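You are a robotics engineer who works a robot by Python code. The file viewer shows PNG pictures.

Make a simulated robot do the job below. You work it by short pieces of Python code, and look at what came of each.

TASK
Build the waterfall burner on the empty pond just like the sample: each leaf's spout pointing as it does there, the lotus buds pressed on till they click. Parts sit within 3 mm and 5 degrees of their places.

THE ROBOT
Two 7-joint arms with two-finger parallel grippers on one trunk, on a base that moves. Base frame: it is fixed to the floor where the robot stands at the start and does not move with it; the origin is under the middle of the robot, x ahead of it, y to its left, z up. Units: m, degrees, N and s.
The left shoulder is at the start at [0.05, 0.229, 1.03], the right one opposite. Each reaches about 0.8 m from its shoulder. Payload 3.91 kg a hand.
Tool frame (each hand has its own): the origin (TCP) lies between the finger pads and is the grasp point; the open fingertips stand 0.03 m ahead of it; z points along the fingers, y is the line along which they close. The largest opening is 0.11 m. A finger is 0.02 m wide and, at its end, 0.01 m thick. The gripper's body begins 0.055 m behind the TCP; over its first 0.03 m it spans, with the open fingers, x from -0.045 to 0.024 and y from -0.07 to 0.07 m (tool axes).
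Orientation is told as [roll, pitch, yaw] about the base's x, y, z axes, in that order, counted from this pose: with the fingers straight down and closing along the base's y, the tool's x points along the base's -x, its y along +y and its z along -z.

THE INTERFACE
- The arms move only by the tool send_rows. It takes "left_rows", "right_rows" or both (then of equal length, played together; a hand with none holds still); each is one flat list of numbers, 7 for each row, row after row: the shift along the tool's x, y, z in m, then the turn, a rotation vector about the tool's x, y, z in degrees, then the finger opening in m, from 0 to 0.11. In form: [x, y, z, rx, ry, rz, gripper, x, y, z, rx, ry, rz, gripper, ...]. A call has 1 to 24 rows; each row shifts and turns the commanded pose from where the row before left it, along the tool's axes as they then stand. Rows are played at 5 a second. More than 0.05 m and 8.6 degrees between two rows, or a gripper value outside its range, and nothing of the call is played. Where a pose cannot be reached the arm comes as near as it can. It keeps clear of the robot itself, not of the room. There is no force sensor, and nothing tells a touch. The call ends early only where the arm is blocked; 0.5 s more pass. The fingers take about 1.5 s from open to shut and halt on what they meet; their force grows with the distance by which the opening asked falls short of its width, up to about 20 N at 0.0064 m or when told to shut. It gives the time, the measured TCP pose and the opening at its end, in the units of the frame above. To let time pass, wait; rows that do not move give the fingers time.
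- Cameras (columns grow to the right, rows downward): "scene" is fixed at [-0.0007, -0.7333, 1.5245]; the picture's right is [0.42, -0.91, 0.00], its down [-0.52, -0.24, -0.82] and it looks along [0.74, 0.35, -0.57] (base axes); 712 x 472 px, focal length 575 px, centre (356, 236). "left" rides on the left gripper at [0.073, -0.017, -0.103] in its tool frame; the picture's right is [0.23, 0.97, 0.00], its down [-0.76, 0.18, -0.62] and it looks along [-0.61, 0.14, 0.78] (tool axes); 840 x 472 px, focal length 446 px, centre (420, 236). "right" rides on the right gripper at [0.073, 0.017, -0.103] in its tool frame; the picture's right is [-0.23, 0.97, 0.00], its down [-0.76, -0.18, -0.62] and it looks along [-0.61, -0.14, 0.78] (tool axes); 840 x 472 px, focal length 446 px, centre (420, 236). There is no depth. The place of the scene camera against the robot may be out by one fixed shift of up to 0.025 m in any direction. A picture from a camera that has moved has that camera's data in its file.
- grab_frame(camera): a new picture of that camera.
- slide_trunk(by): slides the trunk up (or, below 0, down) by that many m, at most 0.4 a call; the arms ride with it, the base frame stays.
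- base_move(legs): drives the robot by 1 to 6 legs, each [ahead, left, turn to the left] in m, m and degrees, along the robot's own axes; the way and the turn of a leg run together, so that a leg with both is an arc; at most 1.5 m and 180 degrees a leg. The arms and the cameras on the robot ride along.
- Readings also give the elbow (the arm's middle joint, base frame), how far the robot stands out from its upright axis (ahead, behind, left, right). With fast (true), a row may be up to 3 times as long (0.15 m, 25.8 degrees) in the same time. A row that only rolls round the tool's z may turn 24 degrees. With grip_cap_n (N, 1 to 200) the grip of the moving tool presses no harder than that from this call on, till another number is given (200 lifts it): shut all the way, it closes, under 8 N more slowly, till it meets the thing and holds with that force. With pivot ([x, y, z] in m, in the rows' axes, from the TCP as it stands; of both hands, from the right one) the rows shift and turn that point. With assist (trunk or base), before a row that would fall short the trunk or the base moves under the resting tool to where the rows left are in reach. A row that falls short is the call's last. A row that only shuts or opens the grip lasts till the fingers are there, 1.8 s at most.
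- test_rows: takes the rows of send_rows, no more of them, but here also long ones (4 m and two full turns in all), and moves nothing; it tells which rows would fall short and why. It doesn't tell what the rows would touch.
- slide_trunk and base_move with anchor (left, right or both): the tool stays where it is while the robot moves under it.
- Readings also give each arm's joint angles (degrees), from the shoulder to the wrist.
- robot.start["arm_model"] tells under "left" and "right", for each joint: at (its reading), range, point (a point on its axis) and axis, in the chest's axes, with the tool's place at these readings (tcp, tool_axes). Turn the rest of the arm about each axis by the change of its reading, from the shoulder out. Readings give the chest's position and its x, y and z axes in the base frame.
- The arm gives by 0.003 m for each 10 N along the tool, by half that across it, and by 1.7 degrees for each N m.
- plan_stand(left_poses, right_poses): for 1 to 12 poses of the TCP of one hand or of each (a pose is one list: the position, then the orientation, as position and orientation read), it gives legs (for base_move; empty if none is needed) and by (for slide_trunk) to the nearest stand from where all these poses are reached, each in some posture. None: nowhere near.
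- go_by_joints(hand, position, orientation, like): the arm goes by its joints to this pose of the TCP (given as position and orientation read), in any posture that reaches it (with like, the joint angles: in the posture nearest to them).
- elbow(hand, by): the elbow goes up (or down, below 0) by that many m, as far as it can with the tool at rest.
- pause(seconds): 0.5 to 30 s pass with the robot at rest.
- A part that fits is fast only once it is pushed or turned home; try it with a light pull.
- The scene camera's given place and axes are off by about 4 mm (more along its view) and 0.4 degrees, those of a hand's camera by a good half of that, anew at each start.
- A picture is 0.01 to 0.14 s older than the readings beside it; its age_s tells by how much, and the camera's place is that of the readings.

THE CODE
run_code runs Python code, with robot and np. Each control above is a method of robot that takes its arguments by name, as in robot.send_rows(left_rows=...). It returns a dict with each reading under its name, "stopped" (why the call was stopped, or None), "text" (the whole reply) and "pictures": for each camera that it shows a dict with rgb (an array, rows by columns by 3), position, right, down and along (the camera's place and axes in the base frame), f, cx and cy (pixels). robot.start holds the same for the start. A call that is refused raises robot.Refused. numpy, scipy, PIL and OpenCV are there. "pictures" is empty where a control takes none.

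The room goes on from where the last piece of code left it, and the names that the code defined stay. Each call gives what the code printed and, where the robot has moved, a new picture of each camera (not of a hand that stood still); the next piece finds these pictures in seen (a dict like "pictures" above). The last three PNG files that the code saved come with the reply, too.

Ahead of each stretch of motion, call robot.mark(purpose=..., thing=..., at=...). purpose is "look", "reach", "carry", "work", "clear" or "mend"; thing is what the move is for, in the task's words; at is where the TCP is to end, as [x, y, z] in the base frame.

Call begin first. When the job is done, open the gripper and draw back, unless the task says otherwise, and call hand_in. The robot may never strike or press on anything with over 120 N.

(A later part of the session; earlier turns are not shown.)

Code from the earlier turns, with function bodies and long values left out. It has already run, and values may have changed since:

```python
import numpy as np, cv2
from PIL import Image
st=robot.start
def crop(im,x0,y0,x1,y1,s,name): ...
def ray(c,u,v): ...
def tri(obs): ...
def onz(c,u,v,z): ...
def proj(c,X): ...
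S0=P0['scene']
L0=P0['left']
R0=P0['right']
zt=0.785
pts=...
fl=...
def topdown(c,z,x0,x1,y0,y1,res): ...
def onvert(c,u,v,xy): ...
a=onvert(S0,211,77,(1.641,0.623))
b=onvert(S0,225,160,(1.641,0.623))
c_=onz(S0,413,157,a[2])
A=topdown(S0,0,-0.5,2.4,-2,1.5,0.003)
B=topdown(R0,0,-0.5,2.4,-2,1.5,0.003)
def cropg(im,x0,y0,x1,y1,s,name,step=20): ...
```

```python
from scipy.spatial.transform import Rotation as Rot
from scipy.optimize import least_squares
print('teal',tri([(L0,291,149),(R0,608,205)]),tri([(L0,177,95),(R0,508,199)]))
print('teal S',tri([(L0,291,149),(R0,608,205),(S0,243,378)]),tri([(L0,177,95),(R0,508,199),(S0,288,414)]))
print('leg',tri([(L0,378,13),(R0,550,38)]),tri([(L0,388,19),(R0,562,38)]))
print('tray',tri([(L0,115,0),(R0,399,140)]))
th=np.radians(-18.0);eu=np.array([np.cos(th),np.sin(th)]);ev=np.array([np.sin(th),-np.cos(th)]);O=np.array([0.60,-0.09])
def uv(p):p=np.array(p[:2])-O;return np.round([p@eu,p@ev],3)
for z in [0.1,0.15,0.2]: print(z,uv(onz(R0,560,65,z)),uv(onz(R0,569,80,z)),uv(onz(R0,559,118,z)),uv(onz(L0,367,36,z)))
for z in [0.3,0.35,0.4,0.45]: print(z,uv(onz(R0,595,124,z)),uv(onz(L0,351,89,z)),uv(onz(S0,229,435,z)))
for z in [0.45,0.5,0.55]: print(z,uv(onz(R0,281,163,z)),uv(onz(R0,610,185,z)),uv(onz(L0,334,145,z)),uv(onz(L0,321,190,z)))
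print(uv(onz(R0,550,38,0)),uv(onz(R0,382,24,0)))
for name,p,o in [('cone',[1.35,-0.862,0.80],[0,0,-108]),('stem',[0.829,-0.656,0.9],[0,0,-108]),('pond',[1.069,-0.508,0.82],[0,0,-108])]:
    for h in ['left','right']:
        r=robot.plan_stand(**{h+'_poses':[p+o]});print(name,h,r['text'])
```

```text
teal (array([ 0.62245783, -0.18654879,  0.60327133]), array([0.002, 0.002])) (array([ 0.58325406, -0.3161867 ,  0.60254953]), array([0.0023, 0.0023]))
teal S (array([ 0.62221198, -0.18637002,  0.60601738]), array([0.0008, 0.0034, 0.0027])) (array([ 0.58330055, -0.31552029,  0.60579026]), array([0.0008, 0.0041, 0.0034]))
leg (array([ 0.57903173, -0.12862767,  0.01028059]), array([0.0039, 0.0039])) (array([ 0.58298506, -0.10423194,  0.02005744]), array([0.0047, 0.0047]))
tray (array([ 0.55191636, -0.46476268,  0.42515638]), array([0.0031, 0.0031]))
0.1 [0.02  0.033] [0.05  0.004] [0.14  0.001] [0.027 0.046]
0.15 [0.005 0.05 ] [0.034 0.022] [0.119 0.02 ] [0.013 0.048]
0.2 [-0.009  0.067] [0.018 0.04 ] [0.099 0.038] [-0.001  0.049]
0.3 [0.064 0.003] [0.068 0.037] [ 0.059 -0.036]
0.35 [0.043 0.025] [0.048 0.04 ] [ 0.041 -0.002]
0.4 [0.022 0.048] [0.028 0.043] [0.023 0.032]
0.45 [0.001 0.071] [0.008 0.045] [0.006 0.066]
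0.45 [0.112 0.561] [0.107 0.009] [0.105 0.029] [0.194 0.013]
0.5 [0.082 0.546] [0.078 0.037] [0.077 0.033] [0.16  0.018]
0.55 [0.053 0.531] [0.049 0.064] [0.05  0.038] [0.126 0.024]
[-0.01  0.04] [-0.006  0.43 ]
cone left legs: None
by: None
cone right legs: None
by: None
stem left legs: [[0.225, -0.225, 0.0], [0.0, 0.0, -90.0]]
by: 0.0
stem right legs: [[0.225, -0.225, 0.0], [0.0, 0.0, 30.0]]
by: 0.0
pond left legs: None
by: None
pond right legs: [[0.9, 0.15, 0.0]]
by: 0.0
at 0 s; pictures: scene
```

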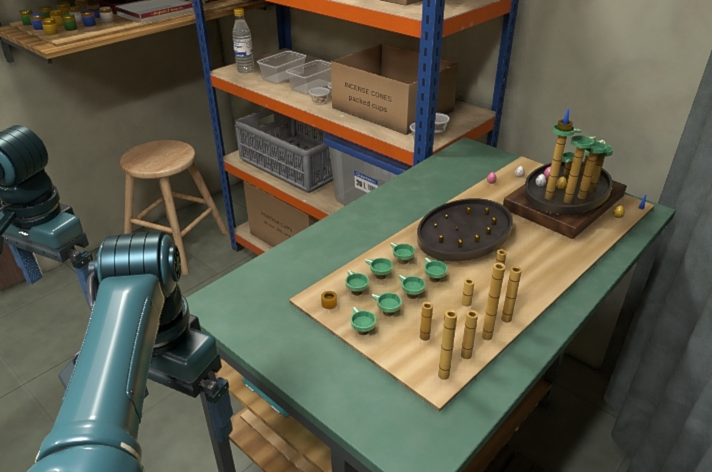

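```python
RD=np.diag([-1.,1,-1])
def R_of(o):return Rot.from_euler('xyz',o,degrees=True).as_matrix()@RD
def o_of(R):return Rot.from_matrix(R@RD).as_euler('xyz',degrees=True)
import time
t=time.time()
for name,p in [('cone',[1.35,-0.862,0.81])]:
  for az in [-75,-45,-20]:
    for tilt in [30,50,75]:
      for h in ['left','right']:
        o=[0,tilt,az+180]
        r=robot.plan_stand(**{h+'_poses':[p+o]});print(name,az,tilt,h,r['text'].replace('\n',' '),round(time.time()-t,1))
```

```text
cone -75 30 left legs: None by: None 0.5
cone -75 30 right legs: None by: None 0.9
cone -75 50 left legs: None by: None 1.2
cone -75 50 right legs: None by: None 1.6
cone -75 75 left legs: None by: None 2.0
cone -75 75 right legs: [[1.125, 0.075, 0.0]] by: -0.1 2.4
cone -45 30 left legs: None by: None 2.8
cone -45 30 right legs: None by: None 3.2
cone -45 50 left legs: None by: None 3.6
cone -45 50 right legs: None by: None 4.0
cone -45 75 left legs: None by: None 4.4
cone -45 75 right legs: [[1.125, 0.075, 0.0]] by: -0.2 4.8
cone -20 30 left legs: None by: None 5.2
cone -20 30 right legs: None by: None 5.7
cone -20 50 left legs: None by: None 6.0
cone -20 50 right legs: None by: None 6.6
cone -20 75 left legs: None by: None 7.0
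cone -20 75 right legs: None by: None 7.5
at 0 s; pictures: scene
```

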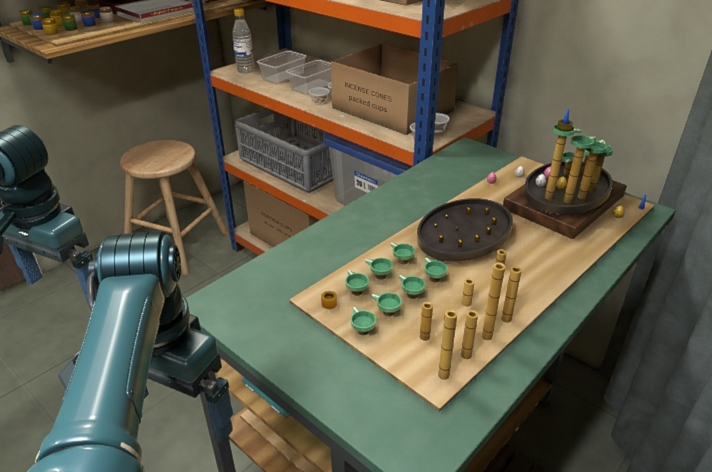

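```python
def xy(u,v):return O+u*eu+v*ev
def stand_of(r):
    if r['legs'] is None:return None
    x,y,h=st['robot x, y, heading'];
    for a,l,t_ in r['legs']:
        hh=np.radians(h);x+=a*np.cos(hh)-l*np.sin(hh);y+=a*np.sin(hh)+l*np.cos(hh);h+=t_
    return np.round([x,y,h],3),uv([x,y])
for (u,v) in [(0.5,0.55),(0.6,0.55),(0.7,0.55),(0.88,0.48),(0.5,0.9),(0.3,1.1),(0,1.2),(-0.3,1.3),(-0.6,1.5),(-1.5,0),(-2.0,0),(-2.4,0),(0,-1.2),(0,-1.6),(0.8,-0.2)]:
    out=[]
    for h in ['right','left']:
        p=list(xy(u,v))+[0.95]
        r=robot.plan_stand(**{h+'_poses':[p+[0,0,0]]});out.append(stand_of(r))
    print((u,v),out)
```

```text
(0.5, 0.55) [None, None]
(0.6, 0.55) [None, None]
(0.7, 0.55) [None, None]
(0.88, 0.48) [None, None]
(0.5, 0.9) [None, None]
(0.3, 1.1) [None, None]
(0, 1.2) [None, None]
(-0.3, 1.3) [None, None]
(-0.6, 1.5) [None, None]
(-1.5, 0) [(array([-0.452,  0.452, -0.1  ]), array([-1.168, -0.19 ])), (array([-0.453,  0.002, -0.1  ]), array([-1.029,  0.238]))]
(-2.0, 0) [(array([ -0.826,   0.677, -15.1  ]), array([-1.594, -0.289])), (array([-0.902,  0.153, -0.1  ]), array([-1.504,  0.234]))]
(-2.4, 0) [None, None]
(0, -1.2) [(array([ 0.674,  0.975, -0.1  ]), array([-0.259, -1.036])), (array([ 0.523,  0.6  , -0.1  ]), array([-0.286, -0.633]))]
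(0, -1.6) [(array([ 0.749,  1.05 , 59.9  ]), array([-0.21, -1.13])), (array([ 0.674,  0.9  , -0.1  ]), array([-0.236, -0.964]))]
(0.8, -0.2) [(array([ 0.898,  0.149, -0.1  ]), array([ 0.209, -0.32 ])), (array([  1.123,   0.074, -15.1  ]), array([ 0.446, -0.317]))]
at 0 s; pictures: scene
```

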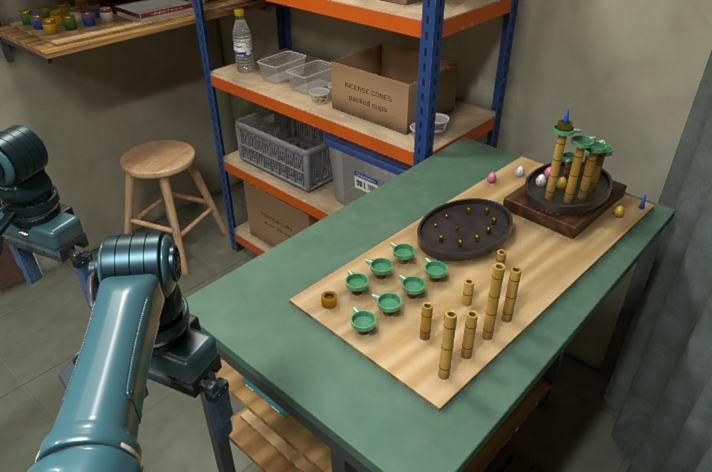

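```python
cropg(S0['rgb'],495,100,665,245,8,'a.png',10)
cropg(S0['rgb'],410,190,530,270,10,'b.png',10)
cropg(S0['rgb'],410,240,530,390,7,'c.png',10)
```

```text
at 0 s; pictures: a.png, b.png, c.png
```

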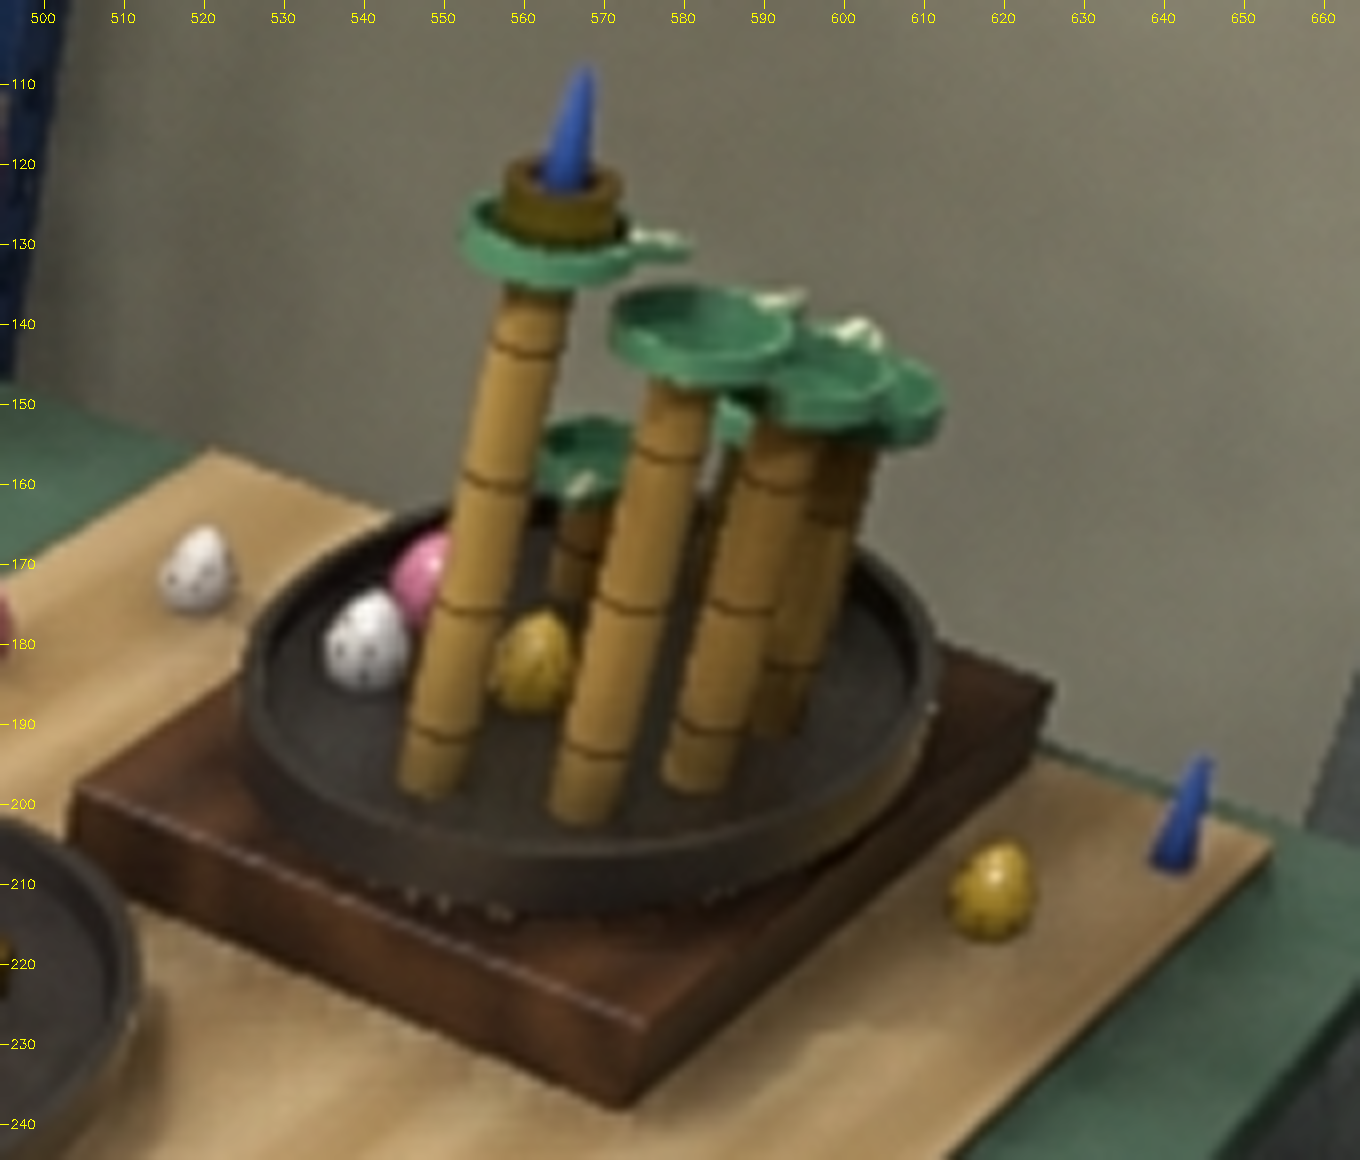

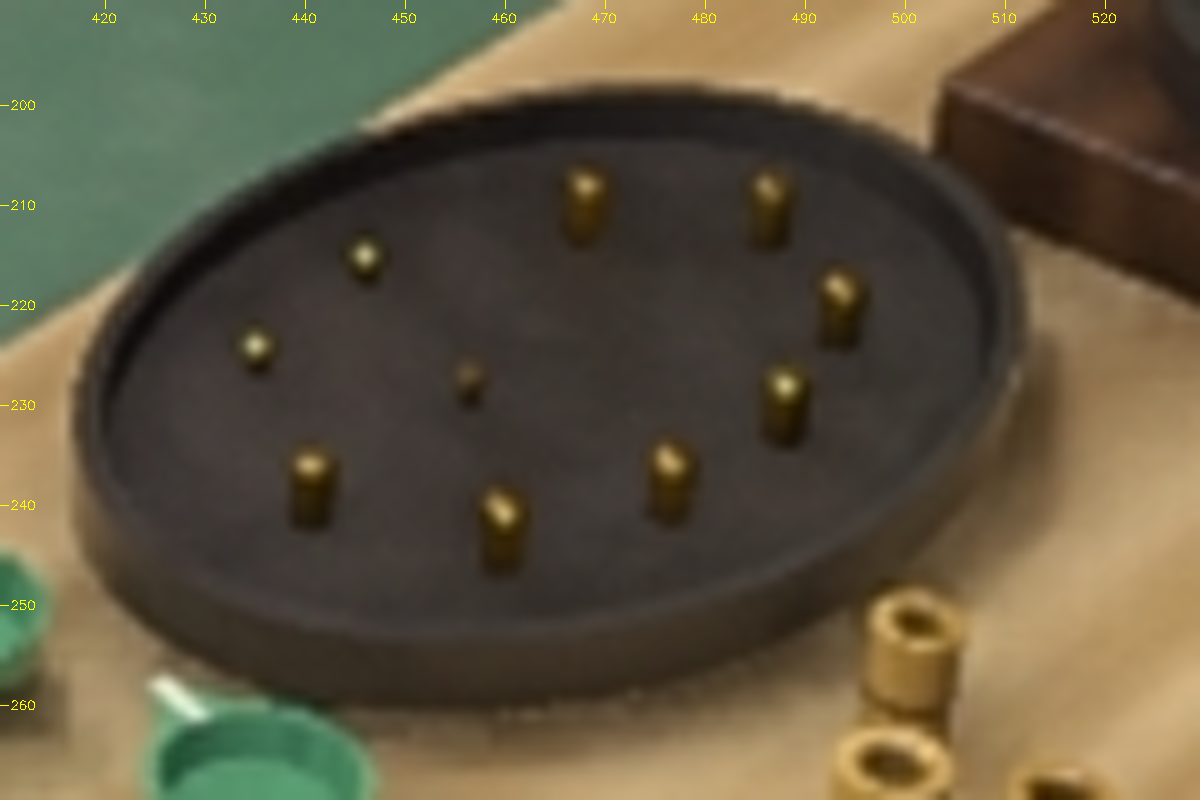

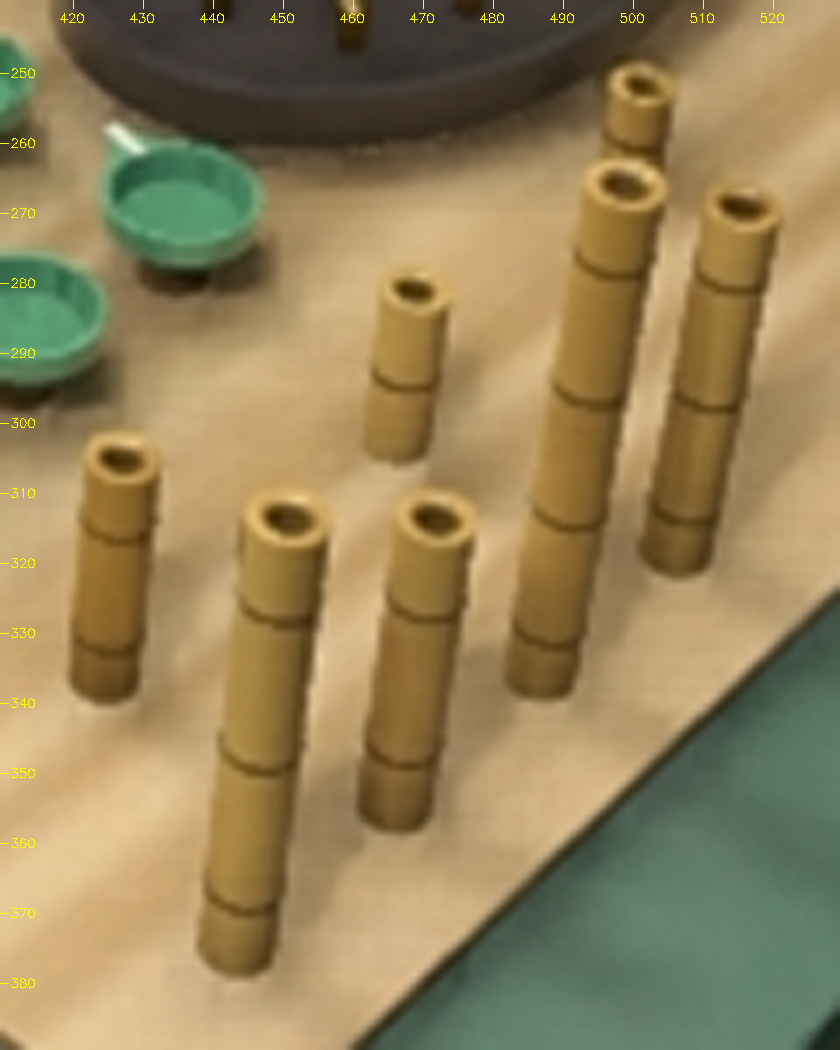

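```python
zm=0.795
def uvz(p):return np.round(list(uv(p))+[p[2]-zm],3)
stems_px={'A':((424.5,336),(427,305)),'B':((443.5,375),(450.5,313.5)),'C':((466,354.5),(472,313.5)),'D':((487,336),(498.5,266)),'E':((506.5,318.5),(515.8,269)),'F':((466,302.5),(468.3,281))}
for k,(b,t_) in stems_px.items():
    p=onz(S0,*b,zm);q=onvert(S0,*t_,p[:2]);print(k,uvz(p),round(q[2]-zm,3))
for h in [0.04,0.05,0.06,0.07,0.08]:print('G',h,uvz(onz(S0,501,252,zm+h)))
pegs_px=[(440.5,241),(459.5,245.5),(476.3,240.5),(487.8,232.5),(493.5,223),(486.3,213),(467.8,212.5),(435,225.5),(446,216.5),(456.3,229)]
for q in pegs_px:print('peg',uvz(onz(S0,*q,zm+0.006)))
p=onz(S0,572.5,238,zm);q=onvert(S0,575,227.5,p[:2]);print('plinth',uvz(q),uvz(onz(S0,504.5,198,q[2])),uvz(onz(S0,626,185,q[2])))
zp=q[2]+0.006
for b,t_ in [((548.3,197),(562.8,128)),((567.5,200.3),(582,139)),((581.5,196.5),(596,145.5)),((590,189.5),(602,148))]:
    p=onz(S0,*b,zp);q=onvert(S0,*t_,p[:2]);print('ss',uvz(p),round(q[2]-zm,3))
p=onz(S0,548.3,197,zp);print('tip',uvz(onvert(S0,568,107.5,p[:2])),uvz(onvert(S0,565,121.5,p[:2])))
for k,b,t_ in [('cone',(641,207),(645.3,194)),('ybud',(618.3,214.5),(620.3,204.5)),('wbud',(518.7,174.5),(520,165))]:
    p=onz(S0,*b,zm);q=onvert(S0,*t_,p[:2]);print(k,uvz(p),round(q[2]-zm,3))
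for k,b in [('w',(540,184)),('y',(561,187)),('p',(548,175.5))]:print(k,uvz(onz(S0,*b,zp)))
for k,(u,v) in pts.items(): print(k,uv(onz(S0,u,v,zm)))
print(uv([1.359,-0.273]),uv([1.641,0.623]),uv([1.419,0.728]))
```

```text
A [0.244 0.388 0.   ] 0.073
B [ 0.194  0.465 -0.   ] 0.136
C [0.258 0.467 0.   ] 0.094
D [0.32  0.469 0.   ] 0.157
E [0.383 0.47  0.   ] 0.115
F [0.369 0.391 0.   ] 0.052
G 0.04 [0.503 0.379 0.04 ]
G 0.05 [0.49  0.385 0.05 ]
G 0.06 [0.477 0.391 0.06 ]
G 0.07 [0.465 0.397 0.07 ]
G 0.08 [0.452 0.403 0.08 ]
peg [0.491 0.242 0.006]
peg [0.506 0.281 0.006]
peg [0.546 0.297 0.006]
peg [0.589 0.299 0.006]
peg [0.63  0.288 0.006]
peg [0.655 0.253 0.006]
peg [0.627 0.22  0.006]
peg [0.532 0.197 0.006]
peg [0.579 0.193 0.006]
peg [0.553 0.24  0.006]
plinth [0.705 0.442 0.028] [0.709 0.265 0.028] [0.963 0.449 0.028]
ss [0.773 0.342 0.034] 0.207
ss [0.79  0.381 0.034] 0.188
ss [0.828 0.397 0.034] 0.165
ss [0.872 0.398 0.034] 0.143
tip [0.773 0.341 0.254] [0.773 0.341 0.222]
cone [0.937 0.503 0.   ] 0.036
ybud [0.868 0.477 0.   ] 0.027
wbud [0.879 0.209 0.   ] 0.028
w [0.815 0.298 0.034]
y [0.836 0.342 0.034]
p [0.866 0.292 0.034]
tabFL [ 0.965 -0.009]
tabFR [0.976 0.565]
tabR1 [0.07  0.587]
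matNL [0.146 0.142]
matNR [0.136 0.503]
matFL [0.977 0.16 ]
matFR [0.967 0.522]
pond [0.562 0.26 ]
cup [0.188 0.204]
cone [0.934 0.507]
ybud [0.867 0.479]
pbud [0.803 0.177]
wbud [0.878 0.211]
plinthN [0.706 0.443]
plinthL [0.715 0.265]
plinthR [0.982 0.449]
s1 [0.243 0.39 ]
s2 [0.193 0.467]
s3 [0.255 0.468]
s4 [0.318 0.47 ]
s5 [0.382 0.472]
s6 [0.369 0.393]
l1 [0.394 0.22 ]
l7 [0.181 0.298]
[ 0.778 -0.061] [ 0.77 -1.  ] [ 0.526 -1.031]
at 0 s; pictures: none, as the robot has not moved
```

```python
AM=st['arm_model']
def rotm(a,q):
    a=np.asarray(a,float);K=np.array([[0,-a[2],a[1]],[a[2],0,-a[0]],[-a[1],a[0],0]])
    return np.eye(3)+np.sin(q)*K+(1-np.cos(q))*K@K
MOD={}
for h in AM:
    m=AM[h];ax=np.array(m['axis'],float);ax/=np.linalg.norm(ax,axis=1)[:,None]
    Rt=np.array(m['tool_axes']).T;U,_,V=np.linalg.svd(Rt)
    MOD[h]=dict(at=np.array(m['at']),rng=np.array(m['range']),pt=np.array(m['point']),ax=ax,tcp=np.array(m['tcp']),R=U@V)
def fk(h,q):
    m=MOD[h];R=np.eye(3);t=np.zeros(3);P=[];A=[]
    for i in range(7):
        P.append(R@m['pt'][i]+t);A.append(R@m['ax'][i])
        Ri=rotm(m['ax'][i],np.radians(q[i]-m['at'][i]));ti=m['pt'][i]-Ri@m['pt'][i]
        t=R@ti+t;R=R@Ri
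    return R@m['tcp']+t,R@m['R'],np.array(P),np.array(A)
for h in MOD:
    p,R,P,A=fk(h,MOD[h]['at']);print(h,np.linalg.norm(P[3]-P[1]),np.linalg.norm(P[5]-P[3]),np.linalg.norm(p-P[5]))
    for q4 in [2,10,20,30]:
        p,R,P,A=fk(h,[0,0,0,q4,0,0,0]);print(q4,np.linalg.norm(P[5]-P[1]),np.round(P[3],3),np.round(P[5],3),np.round(p,3))
    print(np.round(R,2))
def drawbox(img,c,p,R,lo,hi,s,off,col):
    import itertools
    C=np.array(list(itertools.product(*zip(lo,hi))));W=p+C@R.T;q=(proj(c,W)-off+0.5)*s
    for i in range(8):
        for j in range(i):
            if (C[i]!=C[j]).sum()==1: cv2.line(img,tuple(q[i].astype(int)),tuple(q[j].astype(int)),col,1)
s=3;img=cv2.resize(np.ascontiguousarray(S0['rgb'][100:472,0:300]),None,fx=s,fy=s,interpolation=cv2.INTER_CUBIC)
img=(255*(img/255.)**0.7).astype(np.uint8)
for h in ['left','right']:
    p=np.array(st[h+'_position']);R=R_of(st[h+'_orientation'])
    drawbox(img,S0,p,R,(-0.045,-0.07,-0.085),(0.024,0.07,-0.055),s,np.array([0,100]),(255,255,0))
    for sg in (1,-1):drawbox(img,S0,p,R,(-0.01,sg*0.055,-0.055),(0.01,sg*0.065,0.03),s,np.array([0,100]),(255,0,0))
    _,_,P,_=fk(h,st[h+'_joint angles']);P=P+np.array(st['chest position'])
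    for X in list(P[3:])+[p+R@np.array([0.073,0.017 if h=='right' else -0.017,-0.103])]:
        q=(proj(S0,X)-[0,100]+0.5)*s;cv2.circle(img,tuple(q.astype(int)),4,(255,0,255),-1)
        d=(X-S0['position'])@S0['along'];cv2.circle(img,tuple(q.astype(int)),int(0.04*575/d*s),(255,0,255),1)
Image.fromarray(img).save('a.png')
```

```text
left 0.3106478070098033 0.3007057199322952 0.19000005263157166
2 0.6106461426809405 [ 0.07   0.229 -0.31 ] [ 0.061  0.229 -0.611] [ 0.067  0.229 -0.8  ]
10 0.6112061580765024 [ 0.07   0.229 -0.31 ] [ 0.102  0.229 -0.609] [ 0.135  0.229 -0.796]
20 0.6077209112711598 [ 0.07   0.229 -0.31 ] [ 0.154  0.229 -0.599] [ 0.219  0.229 -0.777]
30 0.5996117980518147 [ 0.07   0.229 -0.31 ] [ 0.203  0.229 -0.58 ] [ 0.298  0.229 -0.744]
[[-0.87 -0.    0.5 ]
 [-0.    1.    0.  ]
 [-0.5   0.   -0.87]]
right 0.3106255140840816 0.30066948631346013 0.19000005263157166
2 0.6105882887905802 [ 0.07  -0.229 -0.31 ] [ 0.06  -0.229 -0.61 ] [ 0.067 -0.229 -0.8  ]
10 0.6111557744787289 [ 0.07  -0.229 -0.31 ] [ 0.102 -0.229 -0.609] [ 0.135 -0.229 -0.796]
20 0.6076802074790972 [ 0.07  -0.229 -0.31 ] [ 0.154 -0.229 -0.599] [ 0.219 -0.229 -0.777]
30 0.5995810850775231 [ 0.07  -0.229 -0.31 ] [ 0.203 -0.229 -0.58 ] [ 0.298 -0.229 -0.744]
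[[-0.87  0.    0.5 ]
 [ 0.    1.   -0.  ]
 [-0.5  -0.   -0.87]]
at 0 s; pictures: a.png
```

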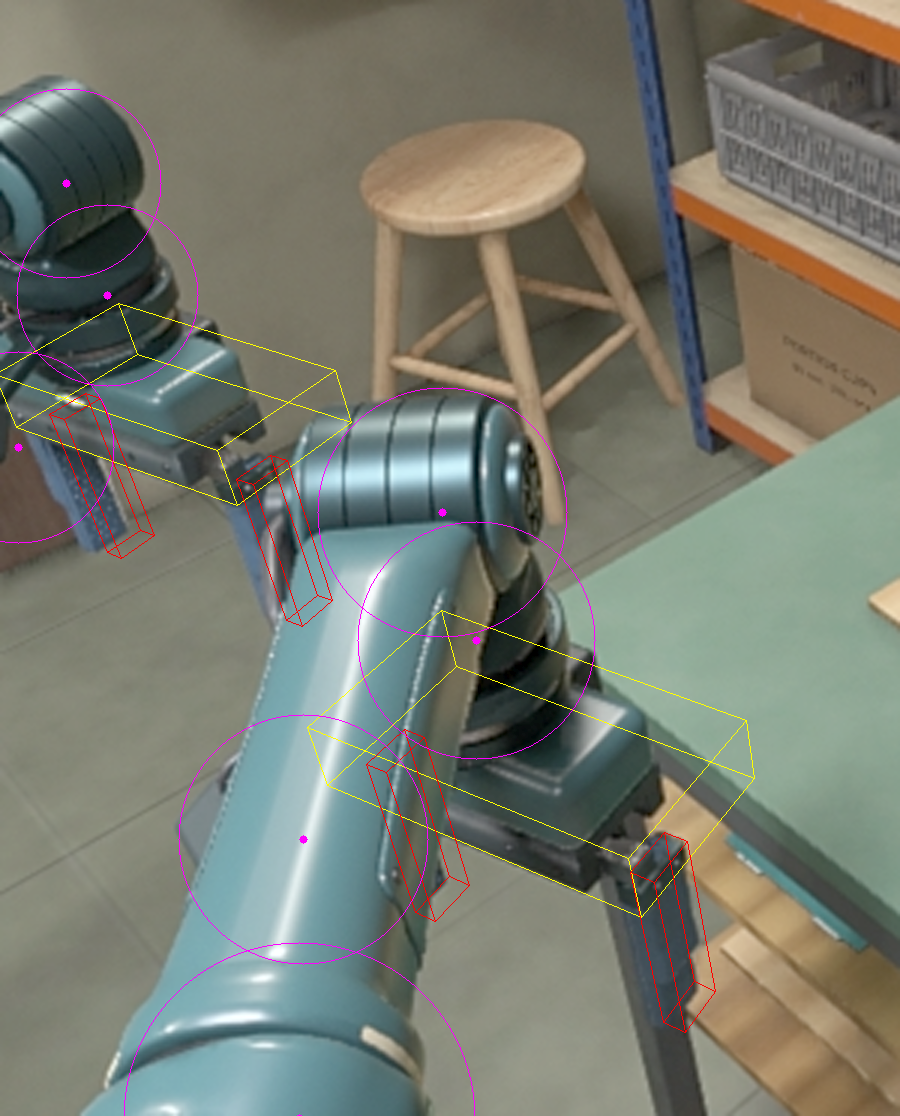

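```python
LOG=[]
def state(r):
    global CUR
    CUR=r
    LOG.append({k:v for k,v in r.items() if k not in('pictures',)})
    return r
def leg_to(x,y,hd,cur):
    x0,y0,h0=cur;dth=np.radians(hd-h0);d=np.array([x-x0,y-y0]);a=np.radians(h0)+dth/2
    b=np.array([[np.cos(a),np.sin(a)],[-np.sin(a),np.cos(a)]])@d
    if abs(dth)>1e-6:b=b*(dth/2)/np.sin(dth/2)
    return [float(b[0]),float(b[1]),float(hd-h0)]
tg=xy(-0.17,-0.34);print(tg)
lg=leg_to(tg[0],tg[1],-15,st['robot x, y, heading']);print(lg)
robot.mark(purpose='reach',thing='the empty pond and the parts',at=[0.74,-0.15,0.99])
r=state(robot.base_move(legs=[lg]));print(r['text'])
```

```text
[0.54338617 0.2858921 ]
[0.5052429199086241, 0.3551600478437173, -14.9]
time: 3.8
left_position: [0.9137, 0.103, 0.9968]
left_orientation: [0.0, 0.0, -15.0]
left_gripper_width: 0.1102
left_joint angles: [93.8, -3.6, -64.9, 78.9, 89.1, -115.2, 83.2]
left_elbow: [0.9315, 0.3716, 1.0565]
right_position: [0.7346, -0.1557, 0.9932]
right_orientation: [0.0, 0.0, -15.2]
right_gripper_width: 0.11
right_joint angles: [12.7, 112.6, 6.4, 122.2, -60.8, 94.1, -148.1]
right_elbow: [0.4464, -0.2264, 1.1534]
trunk travel left (down, up): [-0.25, 0.253]
robot x, y, heading: [0.5378, 0.2809, -14.9]
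stands out: [0.454, 0.295, 0.295, 0.587]
chest position: [0.5372, 0.2816, 1.0295]
chest axes: [[0.965, -0.2622, 0.0003], [0.2622, 0.965, 0.0001], [-0.0003, -0.0001, 1.0]]
at 4 s; pictures: scene, right, left
```

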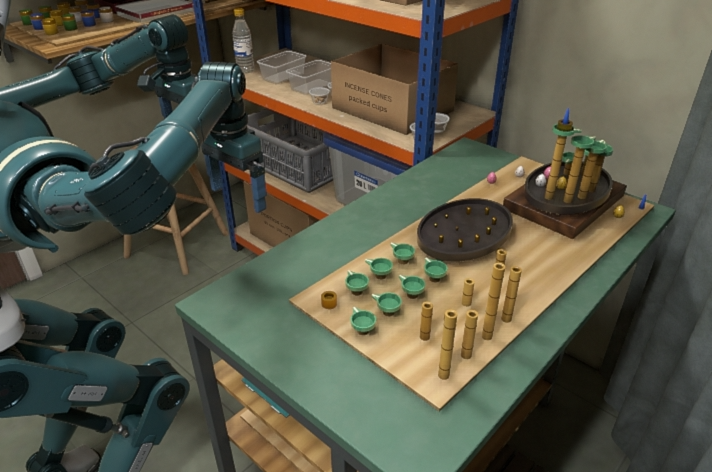

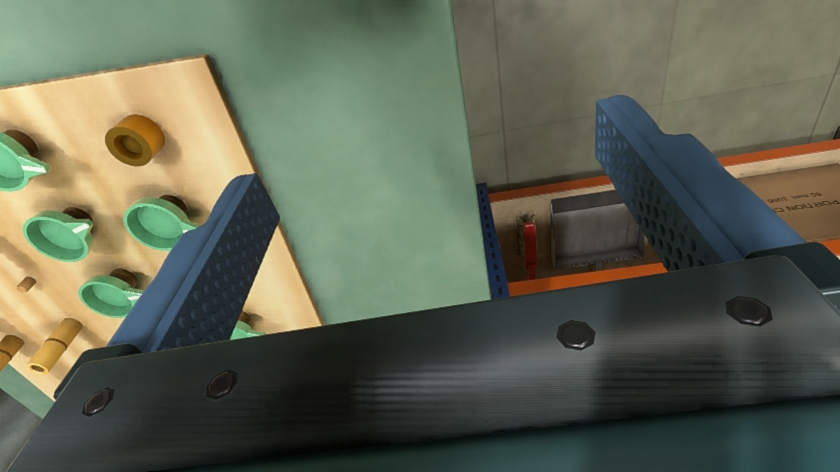

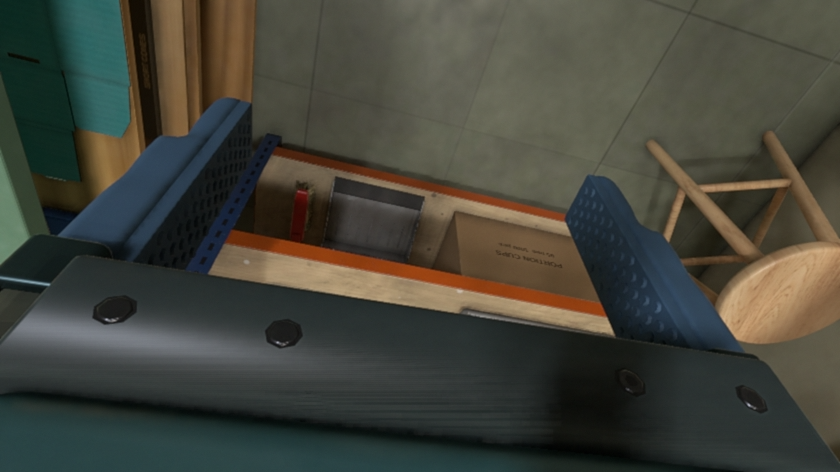

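```python
PICS={}
PICS['p1']=dict(seen)
S1,R1,L1=seen['scene'],seen['right'],seen['left']
cropg(R1['rgb'],0,40,340,420,3.5,'a.png')
cropg(S1['rgb'],0,0,330,472,3,'b.png')
print('matcorner',tri([(R1,205,56),(S1,290,300)]))
print('cup',tri([(R1,128,144),(S1,329,296)]))
print('post',tri([(R1,483,184),(L1,272,135)]),onz(R1,478,184,0),onz(R1,487,184,0),onz(L1,266,134,0),onz(L1,281,137,0))
print('stool',tri([(L1,651,143),(S1,185,273)]))
```

```text
matcorner (array([ 0.68071146, -0.27901697,  0.80928833]), array([0.0004, 0.0004]))
cup (array([ 0.69753683, -0.35228142,  0.8320417 ]), array([0.0012, 0.0012]))
post (array([ 1.31190824, -0.27428846,  0.08002672]), array([0.0056, 0.0056])) [ 1.34951566 -0.29564111  0.        ] [ 1.36182877 -0.27283919  0.        ] [ 1.3512988  -0.32348591  0.        ] [ 1.36134823 -0.28555077  0.        ]
stool (array([1.40204576, 0.70383248, 0.01669123]), array([0.0056, 0.0056]))
at 4 s; pictures: a.png, b.png
```

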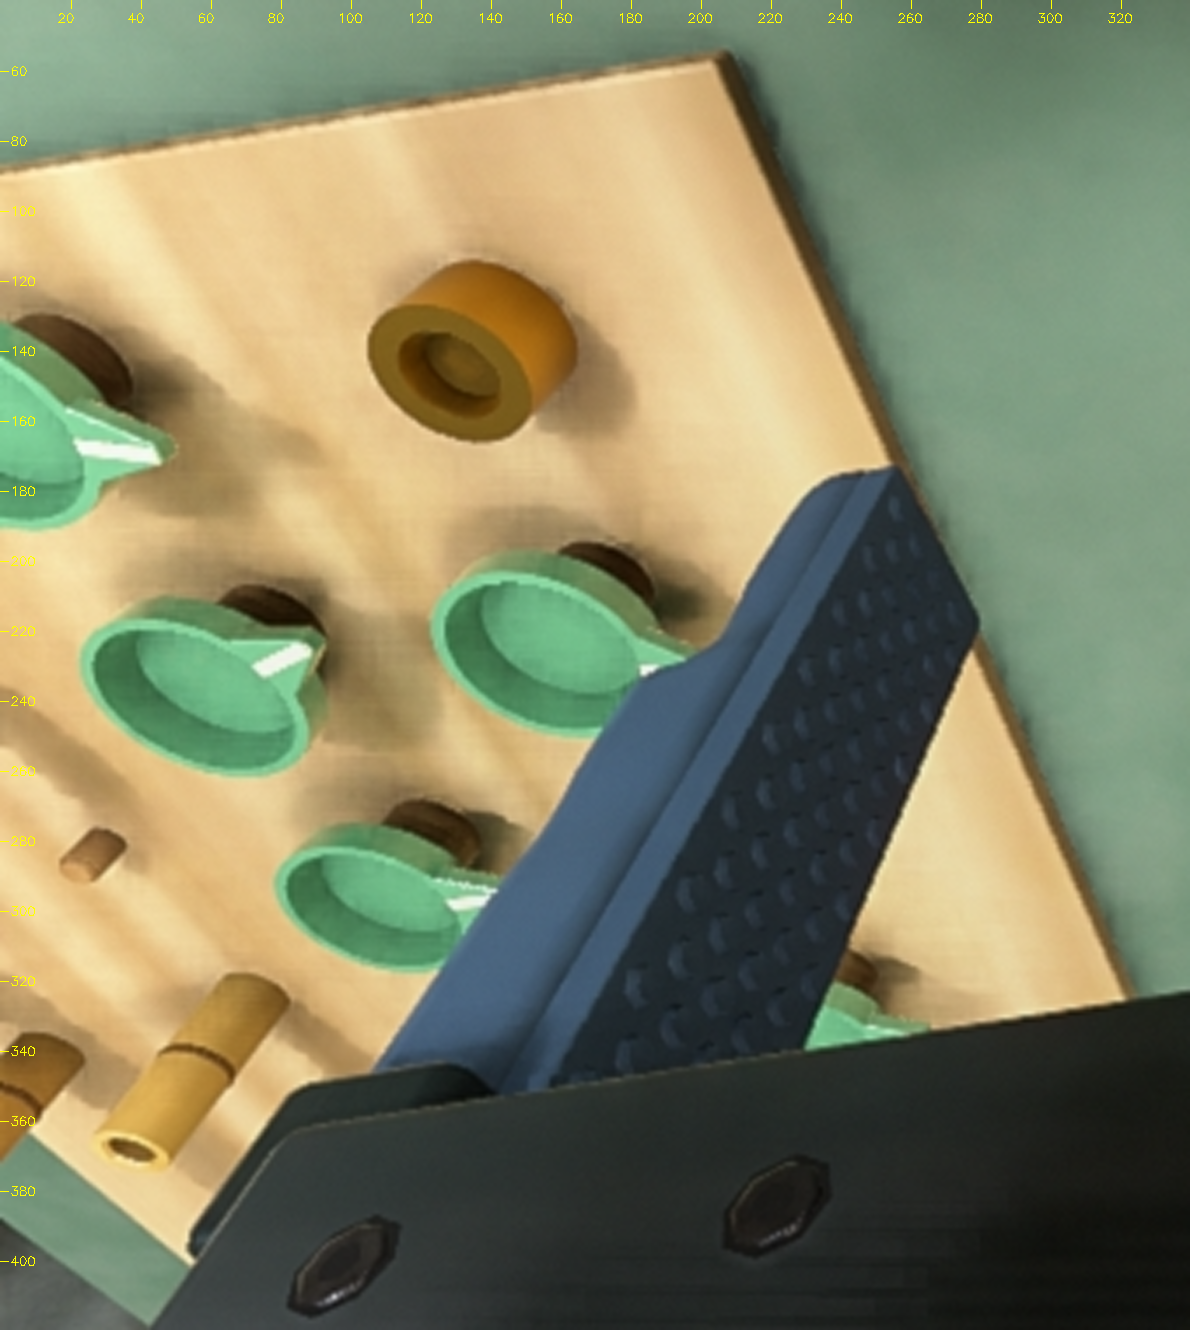

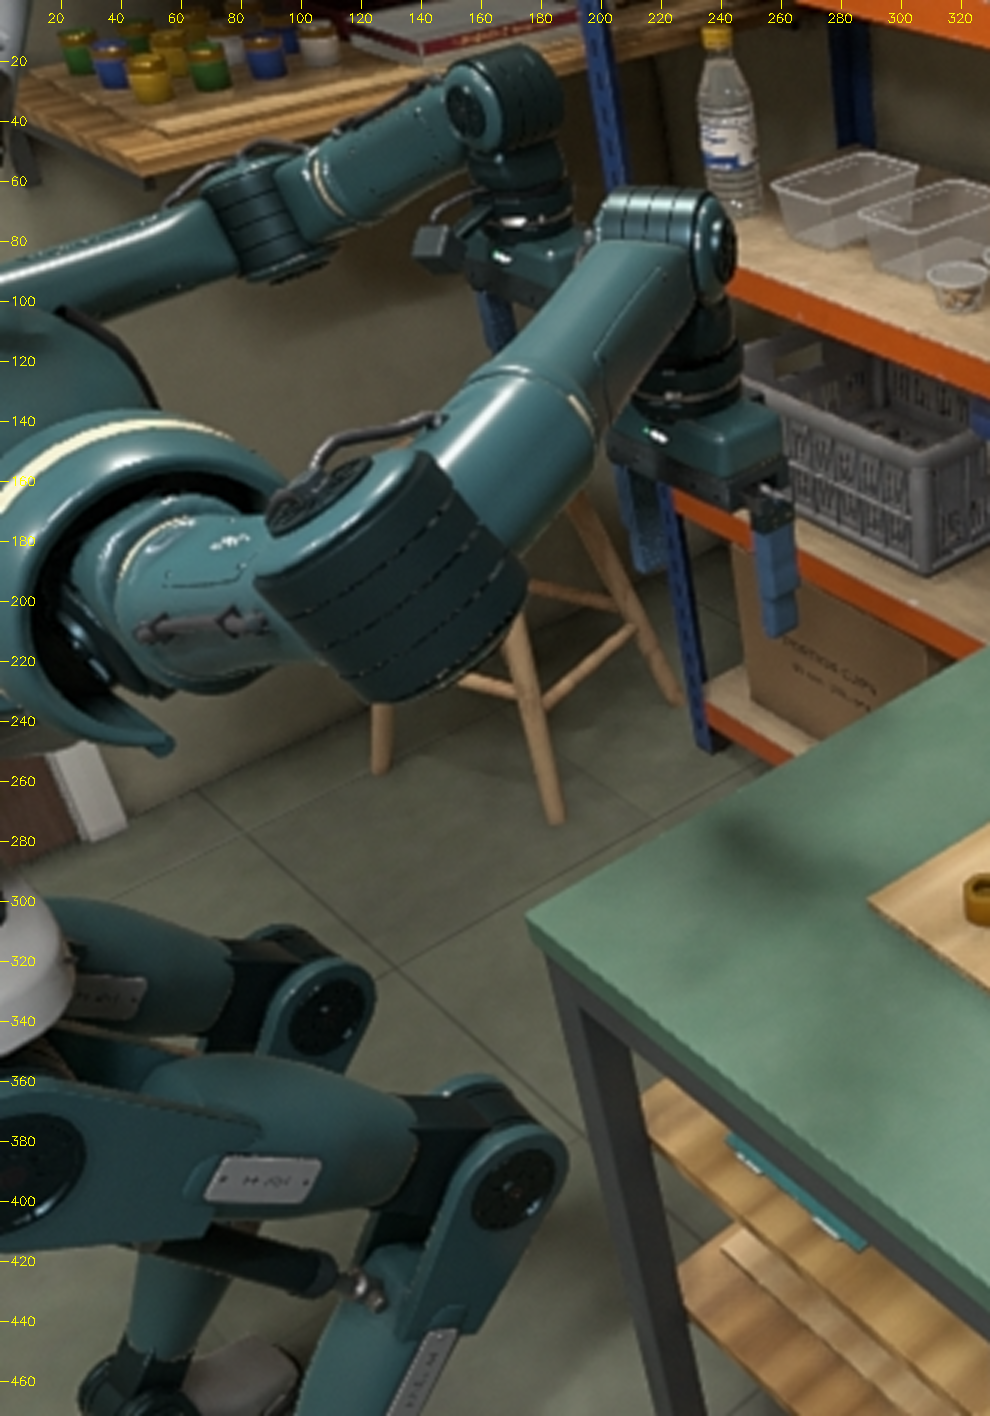

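```python
def pose_now(h,r=None):
    r=r or CUR
    return np.array(list(r[h+'_position'])+list(r[h+'_orientation'])+[r[h+'_gripper_width']],float)
CMD={h:pose_now(h) for h in('left','right')}
for h in CMD: CMD[h][6]=0.11
def path(start,wps,vmax=0.22,wmax=41.,acc=0.5,n=None):
    """wps: list of (pose7, blend radius, speed of the stretch to it)"""
    W=[np.array(start,float)]+[np.array(w[0],float) for w in wps]
    rad=[0]+[w[1] if len(w)>1 else 0 for w in wps];spd=[w[2] if len(w)>2 else vmax for w in wps]
    def dist(a,b):
        ang=np.degrees(np.linalg.norm(Rot.from_matrix(R_of(a[3:6]).T@R_of(b[3:6])).as_rotvec())) if np.abs(a[3:6]-b[3:6]).max()<90 else np.linalg.norm(a[3:6]-b[3:6])
        return max(np.linalg.norm(a[:3]-b[:3]),ang*vmax/wmax,abs(a[6]-b[6])*1.5,1e-7)
    Ls=[dist(W[i],W[i+1]) for i in range(len(W)-1)]
    pts=[W[0]];sv=[spd[0]];cur=W[0]
    for i in range(1,len(W)):
        if i<len(W)-1 and rad[i]>0:
            f0=min(rad[i]/Ls[i-1],0.5 if i>1 else 0.95);f1=min(rad[i]/Ls[i],0.5 if i<len(W)-2 else 0.95)
            a=W[i]+(W[i-1]-W[i])*f0;b=W[i]+(W[i+1]-W[i])*f1
        else:a=b=W[i]
        for t in np.linspace(0,1,41)[1:]:pts.append(cur+(a-cur)*t);sv.append(spd[i-1])
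        if a is not b:
            for t in np.linspace(0,1,21)[1:]:pts.append((1-t)**2*a+2*t*(1-t)*W[i]+t*t*b);sv.append(spd[i-1]*(1-t)+spd[i]*t)
        cur=b
    pts=np.array(pts);ds=np.array([dist(pts[i],pts[i+1]) for i in range(len(pts)-1)]);v=np.array(sv,float);v[0]=v[-1]=0.0
    for i in range(1,len(v)):v[i]=min(v[i],np.sqrt(v[i-1]**2+2*acc*ds[i-1]))
    for i in range(len(v)-2,-1,-1):v[i]=min(v[i],np.sqrt(v[i+1]**2+2*acc*ds[i]))
    T=np.r_[0,np.cumsum(2*ds/np.maximum(v[1:]+v[:-1],1e-6))]
    N=n or max(1,int(np.ceil(T[-1]/0.2)))
    ts=np.linspace(0,T[-1],N+1)[1:]
    return np.stack([np.interp(ts,T,pts[:,k]) for k in range(7)],1)
def rows_of(start,Q):
    rows=[];p=np.array(start[:3]);R=R_of(start[3:6])
    for q in Q:
        Rn=R_of(q[3:6]);rows.append(list(R.T@(q[:3]-p))+list(np.degrees(Rot.from_matrix(R.T@Rn).as_rotvec()))+[float(np.clip(q[6],0,0.11))]);p=q[:3];R=Rn
    return np.array(rows)
def flat(rows):return [round(float(x),6) for x in np.ravel(rows)]
def rob(x,y,z,cur=None):
    X,Y,H=cur or CUR['robot x, y, heading'];a=np.radians(H)
    return [X+x*np.cos(a)-y*np.sin(a),Y+x*np.sin(a)+y*np.cos(a),z]
H=CUR['robot x, y, heading'][2]
QL=path(CMD['left'],[(rob(0.40,0.36,0.93)+[0,0,H+35,0.11],0.2),(rob(0.15,0.46,0.88)+[0,0,H+60,0.11],)])
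QR=path(CMD['right'],[(rob(-0.05,-0.53,1.03)+[0,0,H-3,0.11],)],n=len(QL))
print(len(QL))
r=robot.test_rows(left_rows=flat(rows_of(CMD['left'],QL)),right_rows=flat(rows_of(CMD['right'],QR)));print(r['text'],r.keys())
```

```text
18
right hand would fall short: row 10, 11, 12, 13, 14, 15, 16, 17, 18 (row 10: joint 6, 7 at its end (1 is at the shoulder); short by 0.016 m and 0.0 degrees; another posture of the arm reaches the last pose; with assist the robot looks for a place from which the rows are in reach) dict_keys(['stopped', 'text', 'right hand would fall short', 'pictures'])
at 4 s; pictures: scene
```

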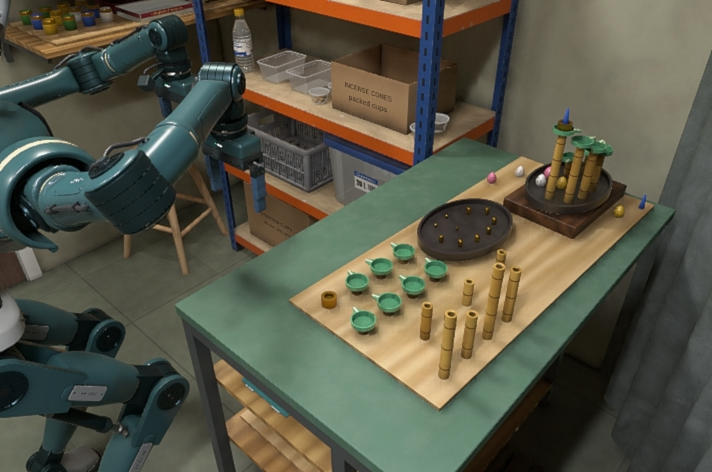

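```python
cropg(R1['rgb'],420,0,560,320,4,'a.png',10)
cropg(L1['rgb'],0,0,320,300,4,'b.png',20)
cropg(S1['rgb'],280,235,455,345,8,'c.png',10)
```

```text
at 4 s; pictures: a.png, b.png, c.png
```

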